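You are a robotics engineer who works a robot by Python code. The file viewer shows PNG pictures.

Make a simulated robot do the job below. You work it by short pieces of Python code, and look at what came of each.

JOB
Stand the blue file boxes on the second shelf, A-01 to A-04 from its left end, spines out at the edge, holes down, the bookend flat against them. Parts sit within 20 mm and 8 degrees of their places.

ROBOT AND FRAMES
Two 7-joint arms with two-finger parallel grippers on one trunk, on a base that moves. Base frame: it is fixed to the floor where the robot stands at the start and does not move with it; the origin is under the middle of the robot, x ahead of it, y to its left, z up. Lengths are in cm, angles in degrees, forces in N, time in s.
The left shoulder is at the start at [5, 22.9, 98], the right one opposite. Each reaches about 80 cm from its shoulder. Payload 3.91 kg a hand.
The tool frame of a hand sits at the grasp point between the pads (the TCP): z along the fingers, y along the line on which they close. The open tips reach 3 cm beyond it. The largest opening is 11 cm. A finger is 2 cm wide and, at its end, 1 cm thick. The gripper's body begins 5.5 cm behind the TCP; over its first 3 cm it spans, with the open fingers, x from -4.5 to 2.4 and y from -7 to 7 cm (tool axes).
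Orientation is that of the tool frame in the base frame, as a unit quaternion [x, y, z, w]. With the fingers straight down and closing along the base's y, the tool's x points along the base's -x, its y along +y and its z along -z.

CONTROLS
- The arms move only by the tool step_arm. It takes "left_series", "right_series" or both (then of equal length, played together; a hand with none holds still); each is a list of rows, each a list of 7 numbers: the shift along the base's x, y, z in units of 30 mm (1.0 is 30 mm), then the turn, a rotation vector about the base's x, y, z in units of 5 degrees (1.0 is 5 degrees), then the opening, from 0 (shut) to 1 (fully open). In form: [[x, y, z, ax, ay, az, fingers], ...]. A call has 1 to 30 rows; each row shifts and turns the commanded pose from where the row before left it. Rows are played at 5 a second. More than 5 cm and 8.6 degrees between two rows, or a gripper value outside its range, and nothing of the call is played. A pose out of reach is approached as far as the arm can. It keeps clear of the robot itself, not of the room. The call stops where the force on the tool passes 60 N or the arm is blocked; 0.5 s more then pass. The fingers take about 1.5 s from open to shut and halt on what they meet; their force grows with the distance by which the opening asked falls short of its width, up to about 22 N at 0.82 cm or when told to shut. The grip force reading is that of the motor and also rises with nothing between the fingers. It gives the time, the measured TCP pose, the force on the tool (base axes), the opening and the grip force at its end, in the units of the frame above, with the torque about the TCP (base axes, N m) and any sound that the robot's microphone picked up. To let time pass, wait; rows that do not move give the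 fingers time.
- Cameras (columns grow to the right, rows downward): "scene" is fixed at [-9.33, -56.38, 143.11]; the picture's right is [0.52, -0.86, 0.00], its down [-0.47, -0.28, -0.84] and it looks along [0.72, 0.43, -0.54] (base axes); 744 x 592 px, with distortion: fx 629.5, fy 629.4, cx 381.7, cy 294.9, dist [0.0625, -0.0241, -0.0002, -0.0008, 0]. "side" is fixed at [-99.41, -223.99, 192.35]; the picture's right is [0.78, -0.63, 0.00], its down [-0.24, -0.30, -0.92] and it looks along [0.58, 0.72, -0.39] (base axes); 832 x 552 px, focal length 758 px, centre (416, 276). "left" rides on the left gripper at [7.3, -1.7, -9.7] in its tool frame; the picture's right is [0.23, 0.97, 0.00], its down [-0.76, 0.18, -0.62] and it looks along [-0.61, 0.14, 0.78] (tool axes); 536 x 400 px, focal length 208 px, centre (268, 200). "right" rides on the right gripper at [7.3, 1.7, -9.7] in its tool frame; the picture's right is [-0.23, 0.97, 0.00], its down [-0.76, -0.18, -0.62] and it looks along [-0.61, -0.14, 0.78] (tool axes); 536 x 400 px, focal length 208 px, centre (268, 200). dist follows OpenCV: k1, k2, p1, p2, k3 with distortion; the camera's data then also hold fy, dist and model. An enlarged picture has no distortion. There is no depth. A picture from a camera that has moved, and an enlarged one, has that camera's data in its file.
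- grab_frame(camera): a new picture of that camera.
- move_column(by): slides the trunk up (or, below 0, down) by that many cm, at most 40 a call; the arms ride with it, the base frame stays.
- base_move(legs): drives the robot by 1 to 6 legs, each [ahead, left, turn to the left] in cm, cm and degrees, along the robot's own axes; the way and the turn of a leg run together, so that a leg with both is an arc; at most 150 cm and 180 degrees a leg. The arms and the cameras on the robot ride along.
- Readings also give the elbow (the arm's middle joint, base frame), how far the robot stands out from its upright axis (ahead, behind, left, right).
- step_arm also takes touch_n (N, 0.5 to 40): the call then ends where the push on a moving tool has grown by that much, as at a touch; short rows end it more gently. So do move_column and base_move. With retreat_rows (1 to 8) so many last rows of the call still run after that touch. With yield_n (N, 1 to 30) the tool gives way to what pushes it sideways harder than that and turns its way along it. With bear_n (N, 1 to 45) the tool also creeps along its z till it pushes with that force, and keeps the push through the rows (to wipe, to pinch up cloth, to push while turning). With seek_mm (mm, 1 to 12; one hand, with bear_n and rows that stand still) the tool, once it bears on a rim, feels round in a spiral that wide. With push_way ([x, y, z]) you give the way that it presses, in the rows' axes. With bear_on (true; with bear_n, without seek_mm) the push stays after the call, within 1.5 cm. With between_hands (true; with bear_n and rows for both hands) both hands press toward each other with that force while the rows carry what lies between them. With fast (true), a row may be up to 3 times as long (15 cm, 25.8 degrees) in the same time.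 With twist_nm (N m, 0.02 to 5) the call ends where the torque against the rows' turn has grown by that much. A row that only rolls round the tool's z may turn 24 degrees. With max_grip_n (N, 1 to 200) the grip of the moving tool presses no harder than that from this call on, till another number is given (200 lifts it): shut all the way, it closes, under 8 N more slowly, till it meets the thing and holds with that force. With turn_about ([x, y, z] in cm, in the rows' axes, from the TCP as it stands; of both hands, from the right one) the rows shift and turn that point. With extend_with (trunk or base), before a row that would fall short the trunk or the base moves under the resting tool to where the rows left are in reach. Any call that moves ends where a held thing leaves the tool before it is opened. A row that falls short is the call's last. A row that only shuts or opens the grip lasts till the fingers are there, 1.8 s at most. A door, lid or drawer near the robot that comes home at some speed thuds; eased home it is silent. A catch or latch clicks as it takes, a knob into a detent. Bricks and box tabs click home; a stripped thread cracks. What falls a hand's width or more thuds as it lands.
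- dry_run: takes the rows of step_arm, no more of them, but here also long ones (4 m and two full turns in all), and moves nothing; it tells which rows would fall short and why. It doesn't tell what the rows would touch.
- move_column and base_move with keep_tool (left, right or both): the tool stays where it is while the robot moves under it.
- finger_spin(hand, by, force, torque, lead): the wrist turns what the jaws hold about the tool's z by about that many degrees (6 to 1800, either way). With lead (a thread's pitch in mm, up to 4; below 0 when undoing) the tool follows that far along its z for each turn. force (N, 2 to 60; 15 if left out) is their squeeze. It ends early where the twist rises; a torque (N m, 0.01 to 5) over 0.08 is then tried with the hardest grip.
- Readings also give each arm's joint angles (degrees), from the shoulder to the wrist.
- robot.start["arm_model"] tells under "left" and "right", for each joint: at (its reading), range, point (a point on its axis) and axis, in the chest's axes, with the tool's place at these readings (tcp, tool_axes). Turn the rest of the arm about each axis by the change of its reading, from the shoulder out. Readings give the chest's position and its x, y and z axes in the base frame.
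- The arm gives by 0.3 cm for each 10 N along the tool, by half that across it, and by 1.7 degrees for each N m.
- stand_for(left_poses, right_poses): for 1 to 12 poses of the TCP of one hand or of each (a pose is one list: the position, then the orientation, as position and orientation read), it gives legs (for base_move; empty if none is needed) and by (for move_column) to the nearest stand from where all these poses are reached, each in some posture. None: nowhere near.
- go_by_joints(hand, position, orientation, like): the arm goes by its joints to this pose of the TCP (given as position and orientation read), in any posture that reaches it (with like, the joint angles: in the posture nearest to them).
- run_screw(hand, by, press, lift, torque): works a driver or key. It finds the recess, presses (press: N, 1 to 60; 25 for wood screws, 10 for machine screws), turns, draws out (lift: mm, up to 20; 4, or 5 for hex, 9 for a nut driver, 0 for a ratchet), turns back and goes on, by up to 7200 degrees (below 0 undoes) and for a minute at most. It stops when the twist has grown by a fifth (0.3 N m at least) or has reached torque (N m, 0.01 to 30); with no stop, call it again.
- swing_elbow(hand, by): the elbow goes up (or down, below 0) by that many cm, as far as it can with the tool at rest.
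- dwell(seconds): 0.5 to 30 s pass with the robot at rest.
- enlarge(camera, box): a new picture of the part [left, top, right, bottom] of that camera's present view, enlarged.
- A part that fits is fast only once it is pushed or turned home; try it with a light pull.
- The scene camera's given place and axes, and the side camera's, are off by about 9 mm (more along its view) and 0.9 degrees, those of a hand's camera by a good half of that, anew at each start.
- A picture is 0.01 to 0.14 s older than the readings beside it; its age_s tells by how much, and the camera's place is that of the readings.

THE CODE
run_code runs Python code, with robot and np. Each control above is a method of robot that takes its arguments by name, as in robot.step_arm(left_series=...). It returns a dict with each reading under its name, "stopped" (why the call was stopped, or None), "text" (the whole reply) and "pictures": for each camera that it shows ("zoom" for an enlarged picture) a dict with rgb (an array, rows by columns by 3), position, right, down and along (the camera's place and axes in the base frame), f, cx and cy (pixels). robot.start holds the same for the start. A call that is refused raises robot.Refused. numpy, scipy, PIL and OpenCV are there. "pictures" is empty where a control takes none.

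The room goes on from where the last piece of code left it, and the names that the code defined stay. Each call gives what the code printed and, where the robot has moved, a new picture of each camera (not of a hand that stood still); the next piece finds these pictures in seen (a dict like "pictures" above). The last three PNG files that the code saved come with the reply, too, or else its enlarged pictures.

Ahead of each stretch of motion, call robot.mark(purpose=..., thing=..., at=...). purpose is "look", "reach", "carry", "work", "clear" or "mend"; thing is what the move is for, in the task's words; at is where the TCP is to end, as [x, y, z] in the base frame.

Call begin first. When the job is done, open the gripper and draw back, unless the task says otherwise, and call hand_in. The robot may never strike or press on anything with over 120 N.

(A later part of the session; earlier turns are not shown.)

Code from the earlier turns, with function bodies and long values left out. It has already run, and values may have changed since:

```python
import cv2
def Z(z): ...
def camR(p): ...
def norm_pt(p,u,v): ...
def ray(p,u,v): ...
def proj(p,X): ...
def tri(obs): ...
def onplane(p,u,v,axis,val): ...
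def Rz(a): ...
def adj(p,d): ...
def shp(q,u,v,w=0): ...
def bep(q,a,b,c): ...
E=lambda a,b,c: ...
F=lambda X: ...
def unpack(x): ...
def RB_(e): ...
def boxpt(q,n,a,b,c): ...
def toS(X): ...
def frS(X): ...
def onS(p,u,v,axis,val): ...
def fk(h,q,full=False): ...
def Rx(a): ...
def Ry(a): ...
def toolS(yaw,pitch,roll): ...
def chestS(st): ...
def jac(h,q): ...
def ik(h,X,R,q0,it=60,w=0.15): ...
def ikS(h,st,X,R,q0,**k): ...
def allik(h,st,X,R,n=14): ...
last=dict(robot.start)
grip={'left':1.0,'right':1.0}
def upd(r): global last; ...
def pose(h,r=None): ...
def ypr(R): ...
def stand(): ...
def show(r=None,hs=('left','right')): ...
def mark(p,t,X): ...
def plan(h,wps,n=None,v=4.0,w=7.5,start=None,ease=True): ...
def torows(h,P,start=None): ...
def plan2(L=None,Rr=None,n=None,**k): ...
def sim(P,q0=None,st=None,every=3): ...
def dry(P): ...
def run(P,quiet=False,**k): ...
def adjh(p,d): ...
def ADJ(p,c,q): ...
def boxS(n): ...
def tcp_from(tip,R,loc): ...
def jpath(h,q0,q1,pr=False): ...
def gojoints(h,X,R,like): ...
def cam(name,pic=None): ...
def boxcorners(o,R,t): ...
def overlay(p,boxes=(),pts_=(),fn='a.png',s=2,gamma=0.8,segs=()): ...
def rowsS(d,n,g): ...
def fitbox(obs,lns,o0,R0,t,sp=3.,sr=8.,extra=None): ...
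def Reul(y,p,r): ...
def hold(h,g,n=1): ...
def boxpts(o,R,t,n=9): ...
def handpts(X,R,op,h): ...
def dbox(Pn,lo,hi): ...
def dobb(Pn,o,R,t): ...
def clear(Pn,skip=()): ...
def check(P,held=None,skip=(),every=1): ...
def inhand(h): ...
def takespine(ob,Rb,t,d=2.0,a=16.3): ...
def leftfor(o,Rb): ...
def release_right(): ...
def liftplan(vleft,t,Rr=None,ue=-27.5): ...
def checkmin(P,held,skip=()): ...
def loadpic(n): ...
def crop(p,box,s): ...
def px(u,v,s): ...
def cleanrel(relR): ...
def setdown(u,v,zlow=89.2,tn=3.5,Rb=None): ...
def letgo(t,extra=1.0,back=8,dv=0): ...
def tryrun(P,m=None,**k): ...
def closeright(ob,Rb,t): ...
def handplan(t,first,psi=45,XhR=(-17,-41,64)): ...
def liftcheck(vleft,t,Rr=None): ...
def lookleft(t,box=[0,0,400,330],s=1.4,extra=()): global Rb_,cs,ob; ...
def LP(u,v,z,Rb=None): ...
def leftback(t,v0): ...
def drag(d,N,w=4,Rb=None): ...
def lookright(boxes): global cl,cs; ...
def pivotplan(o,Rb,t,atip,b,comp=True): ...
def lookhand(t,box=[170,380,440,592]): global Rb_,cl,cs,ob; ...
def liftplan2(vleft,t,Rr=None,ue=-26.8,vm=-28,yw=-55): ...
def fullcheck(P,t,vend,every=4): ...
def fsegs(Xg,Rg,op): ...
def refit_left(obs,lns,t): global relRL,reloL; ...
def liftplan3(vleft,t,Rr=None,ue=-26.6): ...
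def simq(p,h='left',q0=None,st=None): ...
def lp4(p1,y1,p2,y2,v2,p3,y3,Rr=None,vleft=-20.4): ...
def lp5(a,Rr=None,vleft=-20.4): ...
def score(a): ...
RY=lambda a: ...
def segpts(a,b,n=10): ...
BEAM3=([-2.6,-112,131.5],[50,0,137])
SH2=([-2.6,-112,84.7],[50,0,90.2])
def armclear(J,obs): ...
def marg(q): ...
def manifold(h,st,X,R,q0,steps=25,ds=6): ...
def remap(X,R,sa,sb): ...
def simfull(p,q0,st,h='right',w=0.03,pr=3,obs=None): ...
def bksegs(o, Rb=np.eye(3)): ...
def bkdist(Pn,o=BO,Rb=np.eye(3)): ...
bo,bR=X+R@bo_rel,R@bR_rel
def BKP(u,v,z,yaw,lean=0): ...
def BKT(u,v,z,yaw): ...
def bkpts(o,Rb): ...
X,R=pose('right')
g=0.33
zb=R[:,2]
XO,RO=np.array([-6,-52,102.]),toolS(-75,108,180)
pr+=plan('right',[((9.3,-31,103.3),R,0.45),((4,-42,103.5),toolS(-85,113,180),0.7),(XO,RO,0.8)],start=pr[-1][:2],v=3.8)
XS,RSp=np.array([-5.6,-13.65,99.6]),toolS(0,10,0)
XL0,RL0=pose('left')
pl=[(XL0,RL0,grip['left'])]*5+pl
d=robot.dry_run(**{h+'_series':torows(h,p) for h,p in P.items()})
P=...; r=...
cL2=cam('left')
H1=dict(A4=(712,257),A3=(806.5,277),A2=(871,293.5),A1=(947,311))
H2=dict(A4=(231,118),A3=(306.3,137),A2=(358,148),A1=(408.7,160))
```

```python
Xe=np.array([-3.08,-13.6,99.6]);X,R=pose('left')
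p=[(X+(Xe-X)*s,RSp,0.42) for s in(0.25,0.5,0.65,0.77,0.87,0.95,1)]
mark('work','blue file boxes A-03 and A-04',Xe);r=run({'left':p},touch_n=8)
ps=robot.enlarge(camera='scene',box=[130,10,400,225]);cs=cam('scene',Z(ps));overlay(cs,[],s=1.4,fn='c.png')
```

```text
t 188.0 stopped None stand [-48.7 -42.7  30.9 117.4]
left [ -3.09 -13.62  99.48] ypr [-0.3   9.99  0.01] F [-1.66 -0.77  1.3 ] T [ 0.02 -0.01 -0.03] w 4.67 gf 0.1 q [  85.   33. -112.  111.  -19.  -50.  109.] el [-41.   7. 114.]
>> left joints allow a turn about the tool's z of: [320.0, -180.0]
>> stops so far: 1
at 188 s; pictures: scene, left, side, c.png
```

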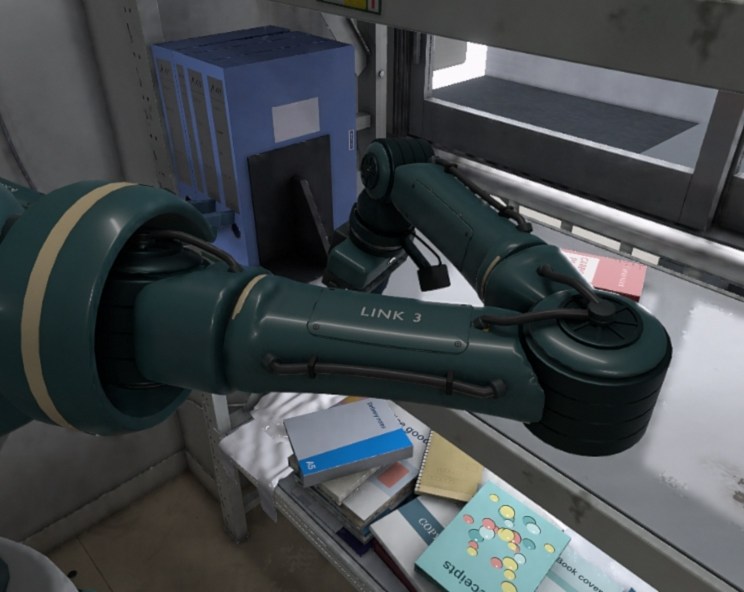

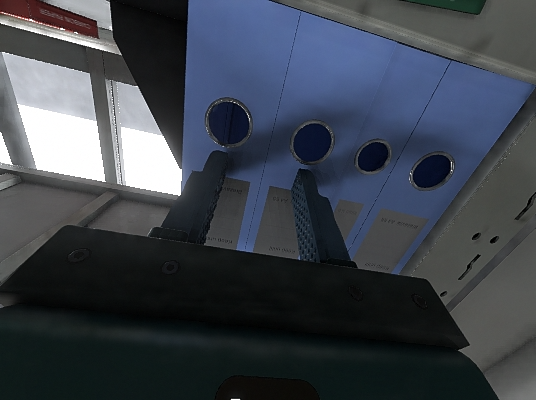

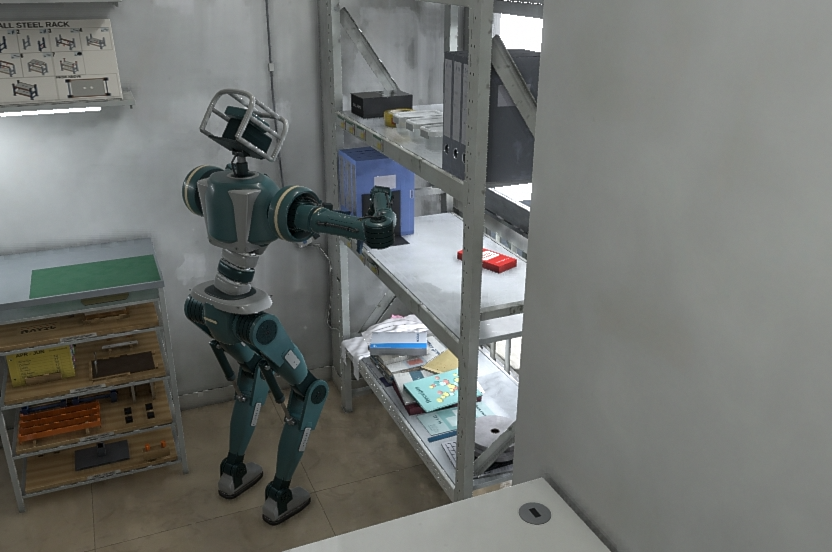

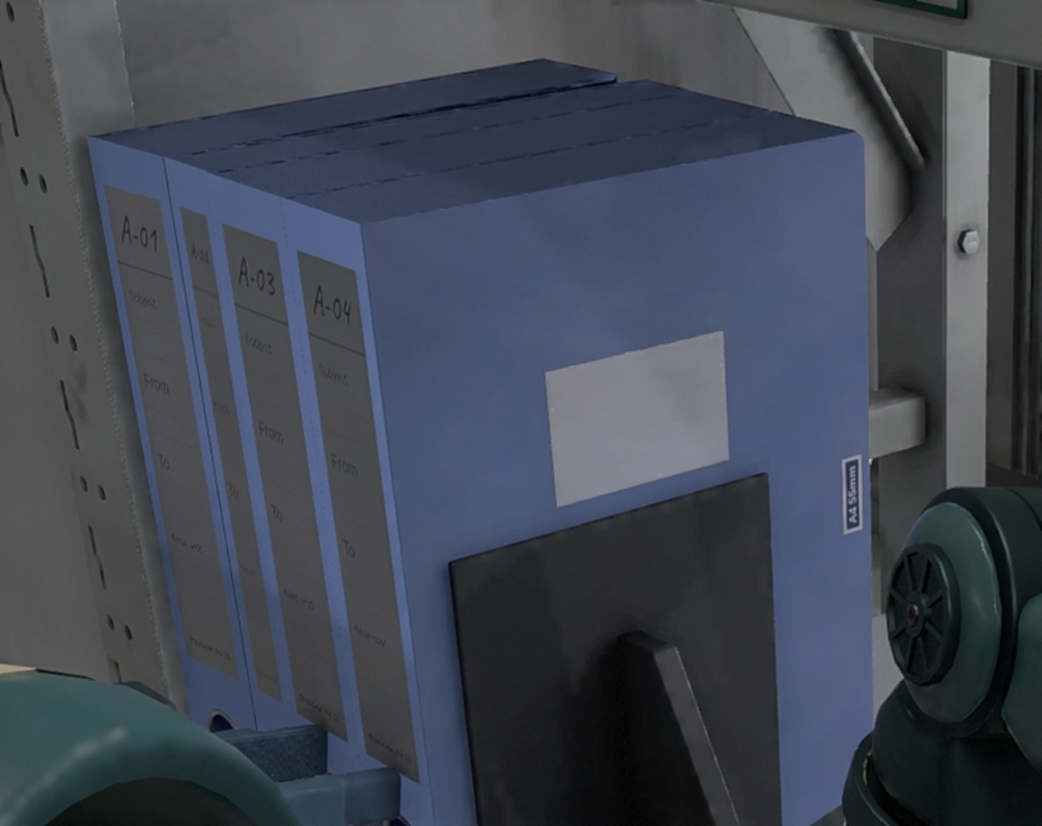

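```python
XL=np.array([-14.5,-20.5,102.5])
p=plan('left',[((-6.5,-13.9,99.8),toolS(0,11,0),0.45),(XL,toolS(-8,24,0),1.0)],v=3.0)
d=robot.dry_run(left_series=torows('left',p));print(d['text'])
if 'every row' in d['text']:
    mark('clear','blue file boxes',XL);r=run({'left':p})
    z=robot.enlarge(camera='left',box=[170,10,470,260]);c7=cam('left',Z(z));overlay(c7,s=2,gamma=0.6,fn='a.png')
    ps=robot.enlarge(camera='scene',box=[130,10,430,300]);cs=cam('scene',Z(ps));overlay(cs,[],s=1.4,fn='b.png',gamma=0.65)
    pd_=robot.enlarge(camera='side',box=[320,135,460,255]);cd=cam('side',Z(pd_));overlay(cd,[],s=1.2,fn='c.png')
```

```text
every row is in reach
t 189.7 stopped None stand [-48.6 -42.6  30.9 118. ]
left [-14.57 -20.41 102.48] ypr [-7.54 23.85  0.15] F [-0.42  0.4   0.5 ] T [ 0.01  0.02 -0.01] w 11.03 gf 0.2 q [  96.   38. -116.  138.    4.  -58.   97.] el [-44.   8. 120.]
>> left joints allow a turn about the tool's z of: [310.0, -170.0]
>> stops so far: 1
at 190 s; pictures: scene, left, side, a.png, b.png, c.png
```

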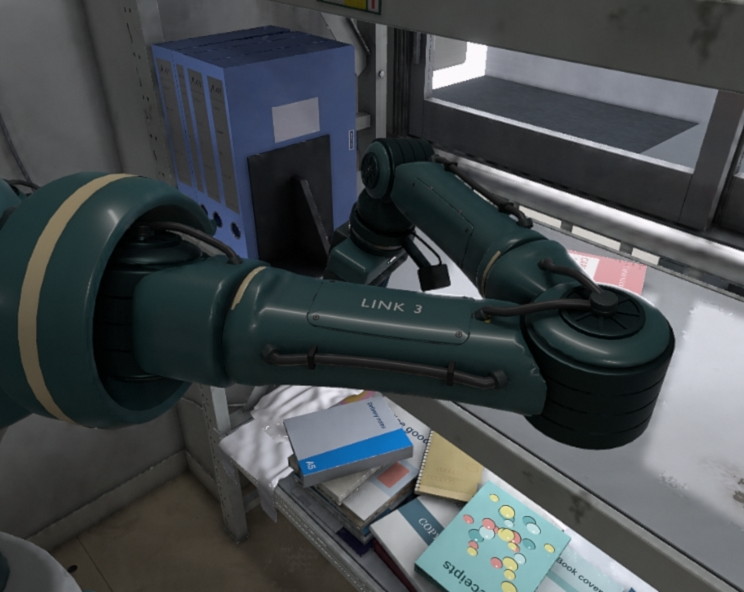

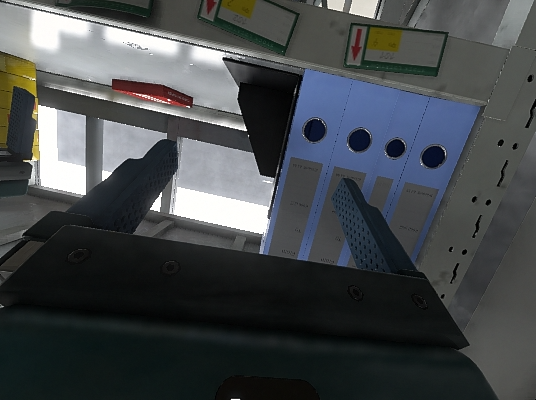

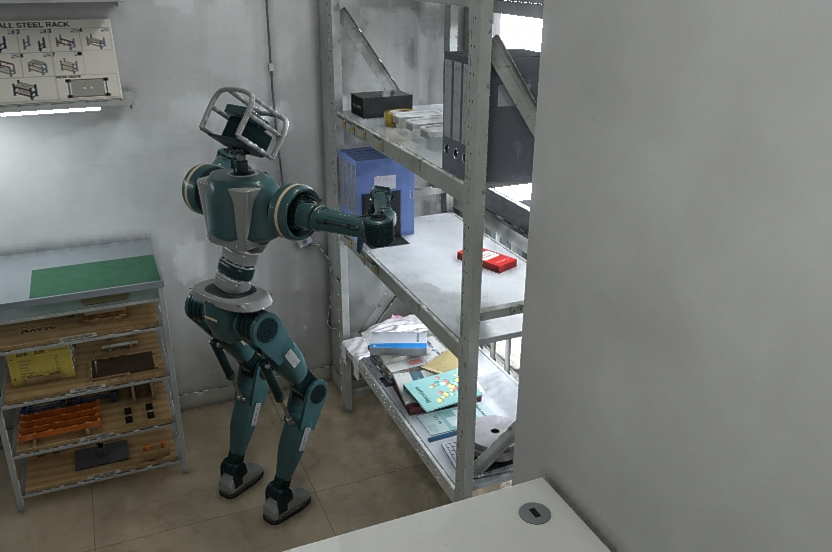

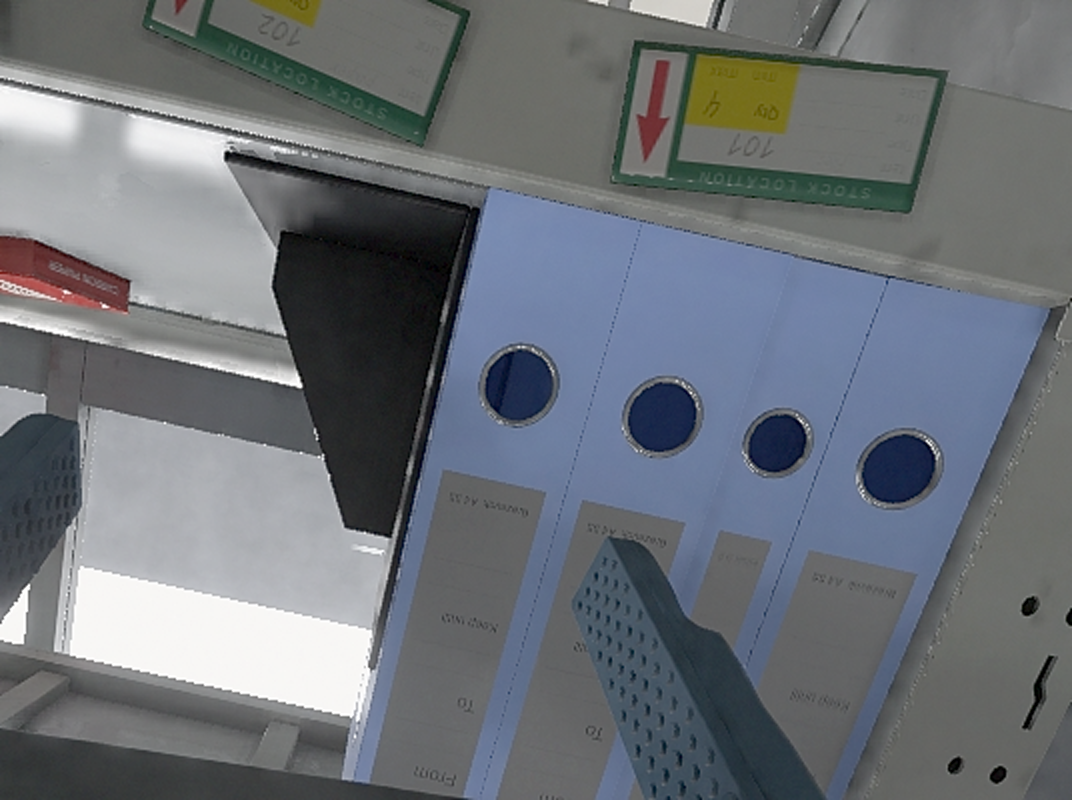

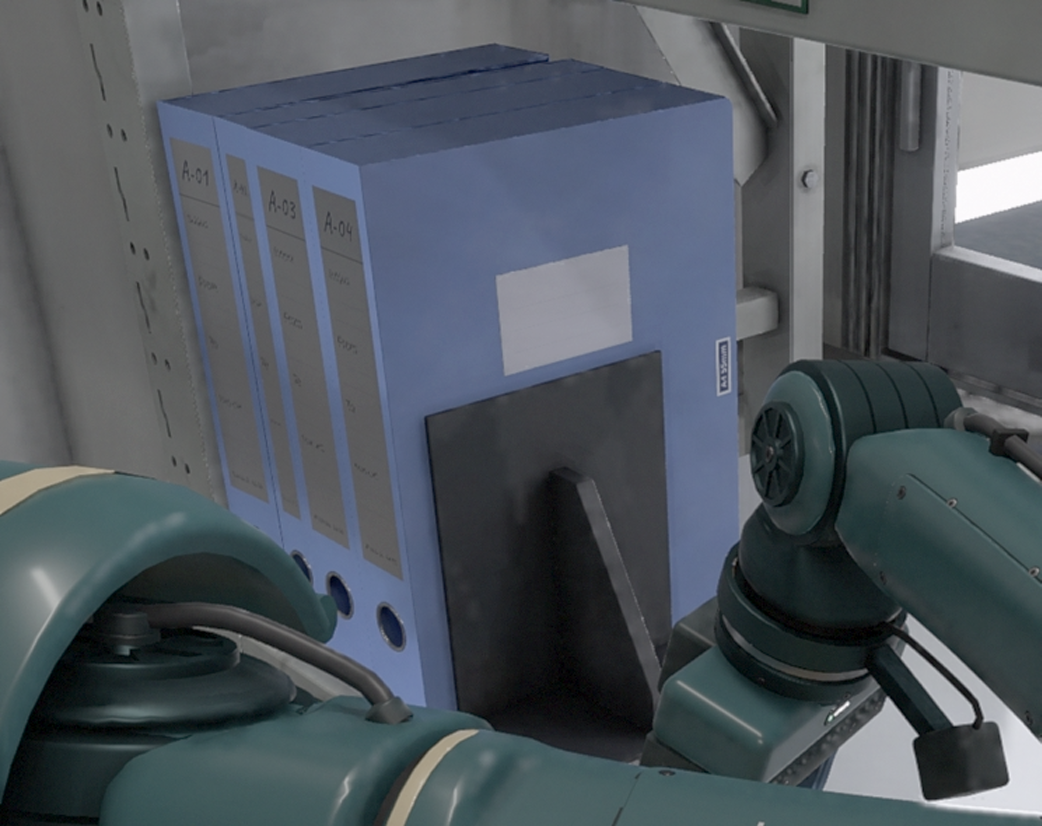

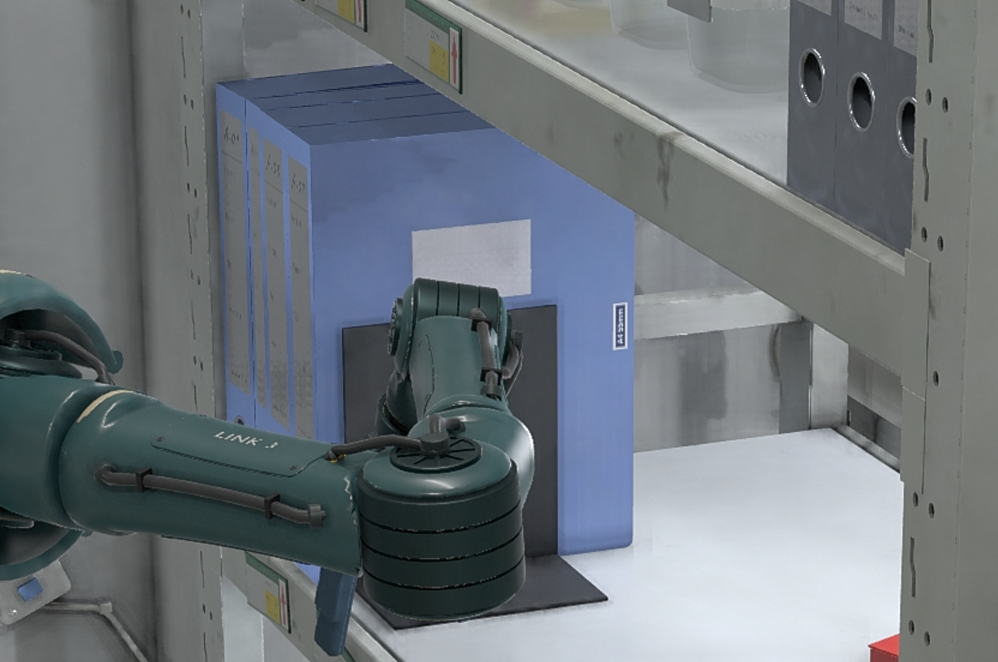

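```python
for n,(a,b) in dict(A1l=(158,101),A1r=(214,117),A4r=(359,166),A1far=(496,43),A4far=(730,98)).items(): print(n,onS(cs,*px(a,b,1.4),2,121.85))
for n,(a,b) in dict(BKnear=(425,417),BKfar=(660,350)).items(): print(n,onS(cs,*px(a,b,1.4),2,108.9))
z0=Z(robot.enlarge(camera='scene',box=[225,120,349,219]))
r=upd(robot.dwell(seconds=4));print(r['t'],r.get('heard'))
z1=Z(robot.enlarge(camera='scene',box=[225,120,349,219]))
g0,g1=[cv2.cvtColor(z['rgb'],cv2.COLOR_RGB2GRAY).astype(np.float32) for z in(z0,z1)]
print('shift px (6x)',cv2.phaseCorrelate(cv2.GaussianBlur(g0,(0,0),2),cv2.GaussianBlur(g1,(0,0),2)))
z=robot.enlarge(camera='left',box=[215,50,345,260]);c8=cam('left',Z(z));overlay(c8,s=2,gamma=0.55,fn='a.png')
z=robot.enlarge(camera='scene',box=[140,40,264,139]);overlay(cam('scene',Z(z)),s=1.4,gamma=0.6,fn='b.png')
overlay(cam('scene',z1),s=1.2,gamma=0.6,fn='c.png')
```

```text
A1l [ -0.27   0.67 121.85]
A1r [  0.06  -4.93 121.85]
A4r [  0.   -19.18 121.85]
A1far [ 23.15   2.25 121.85]
A4far [ 23.27 -19.65 121.85]
BKnear [  1.87 -19.44 108.9 ]
BKfar [ 17.66 -19.58 108.9 ]
193.7 None
shift px (6x) ((-0.014888199752874698, 0.007902624124824342), 0.9116922560289171)
at 194 s; pictures: scene, side, a.png, b.png, c.png
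```

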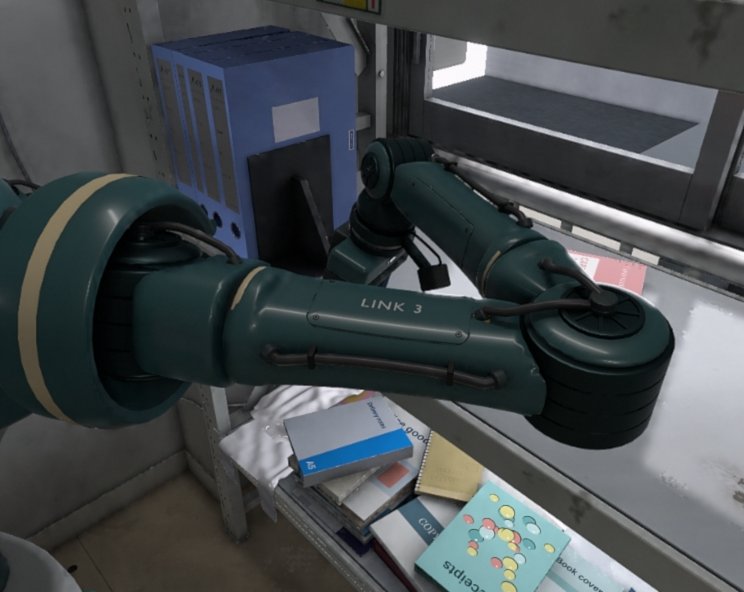

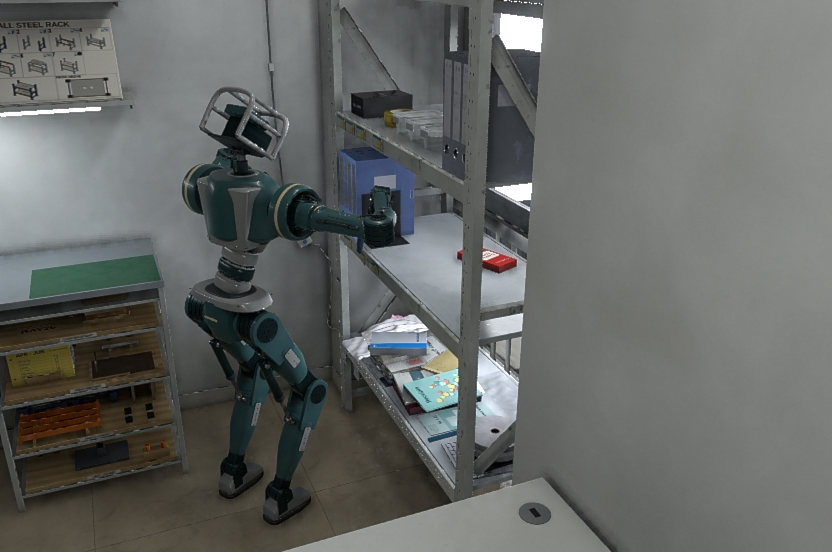

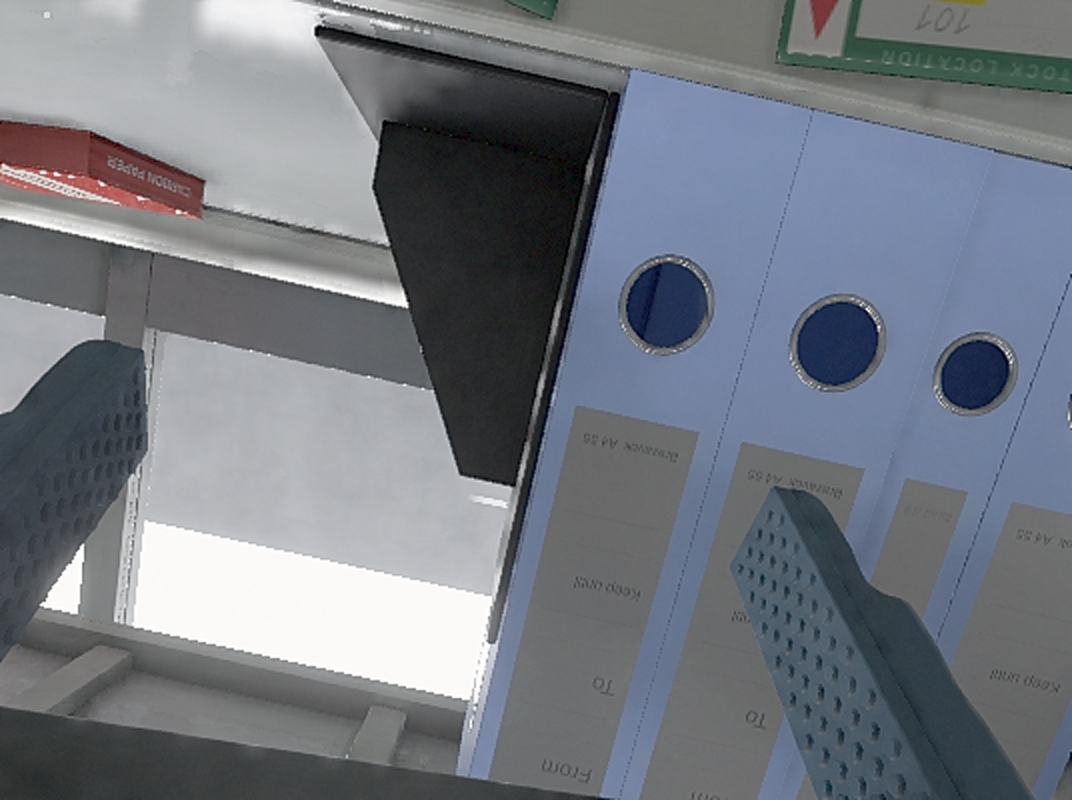

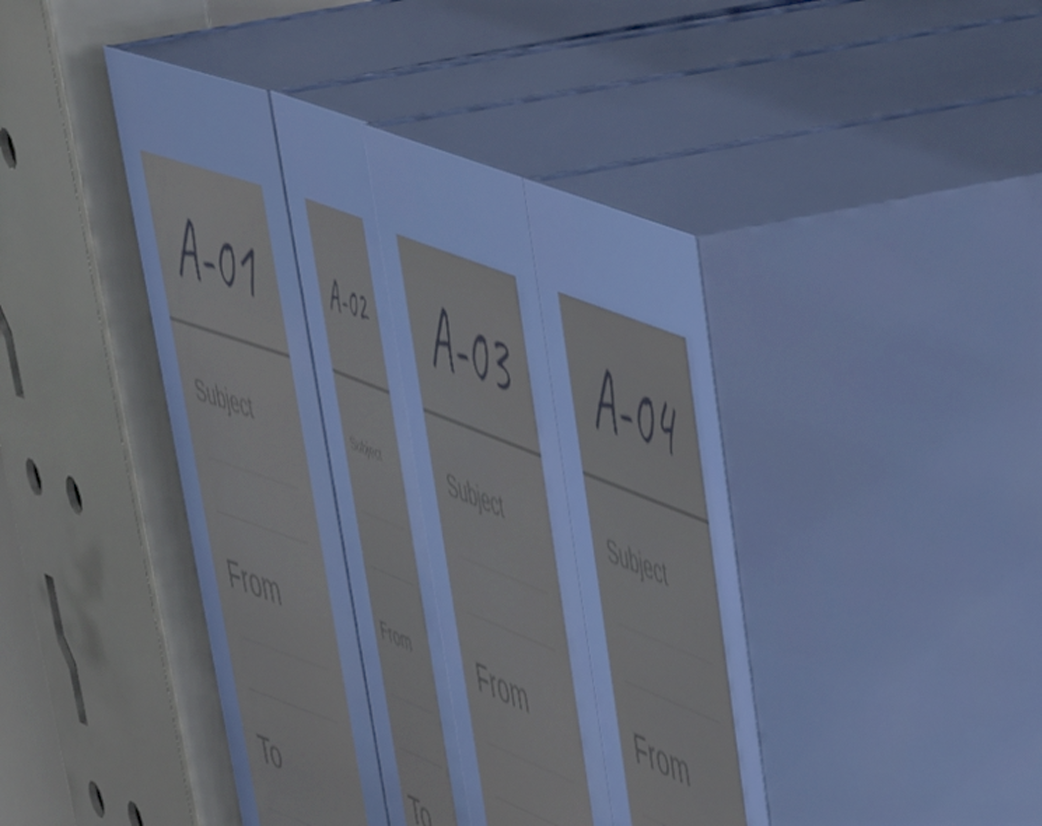

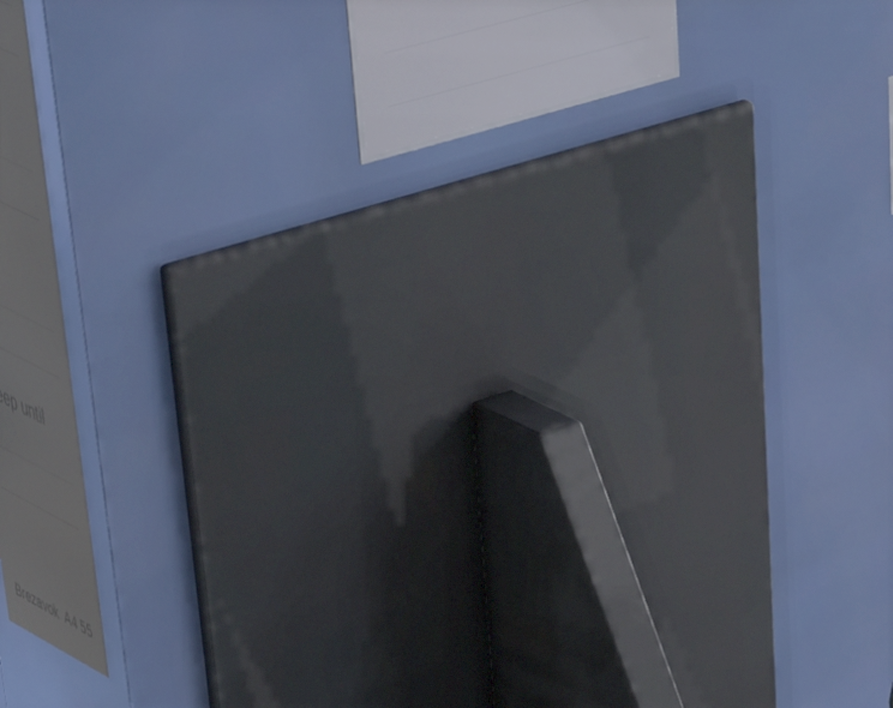

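Request:
hand_in()

```text
Handed in.
```

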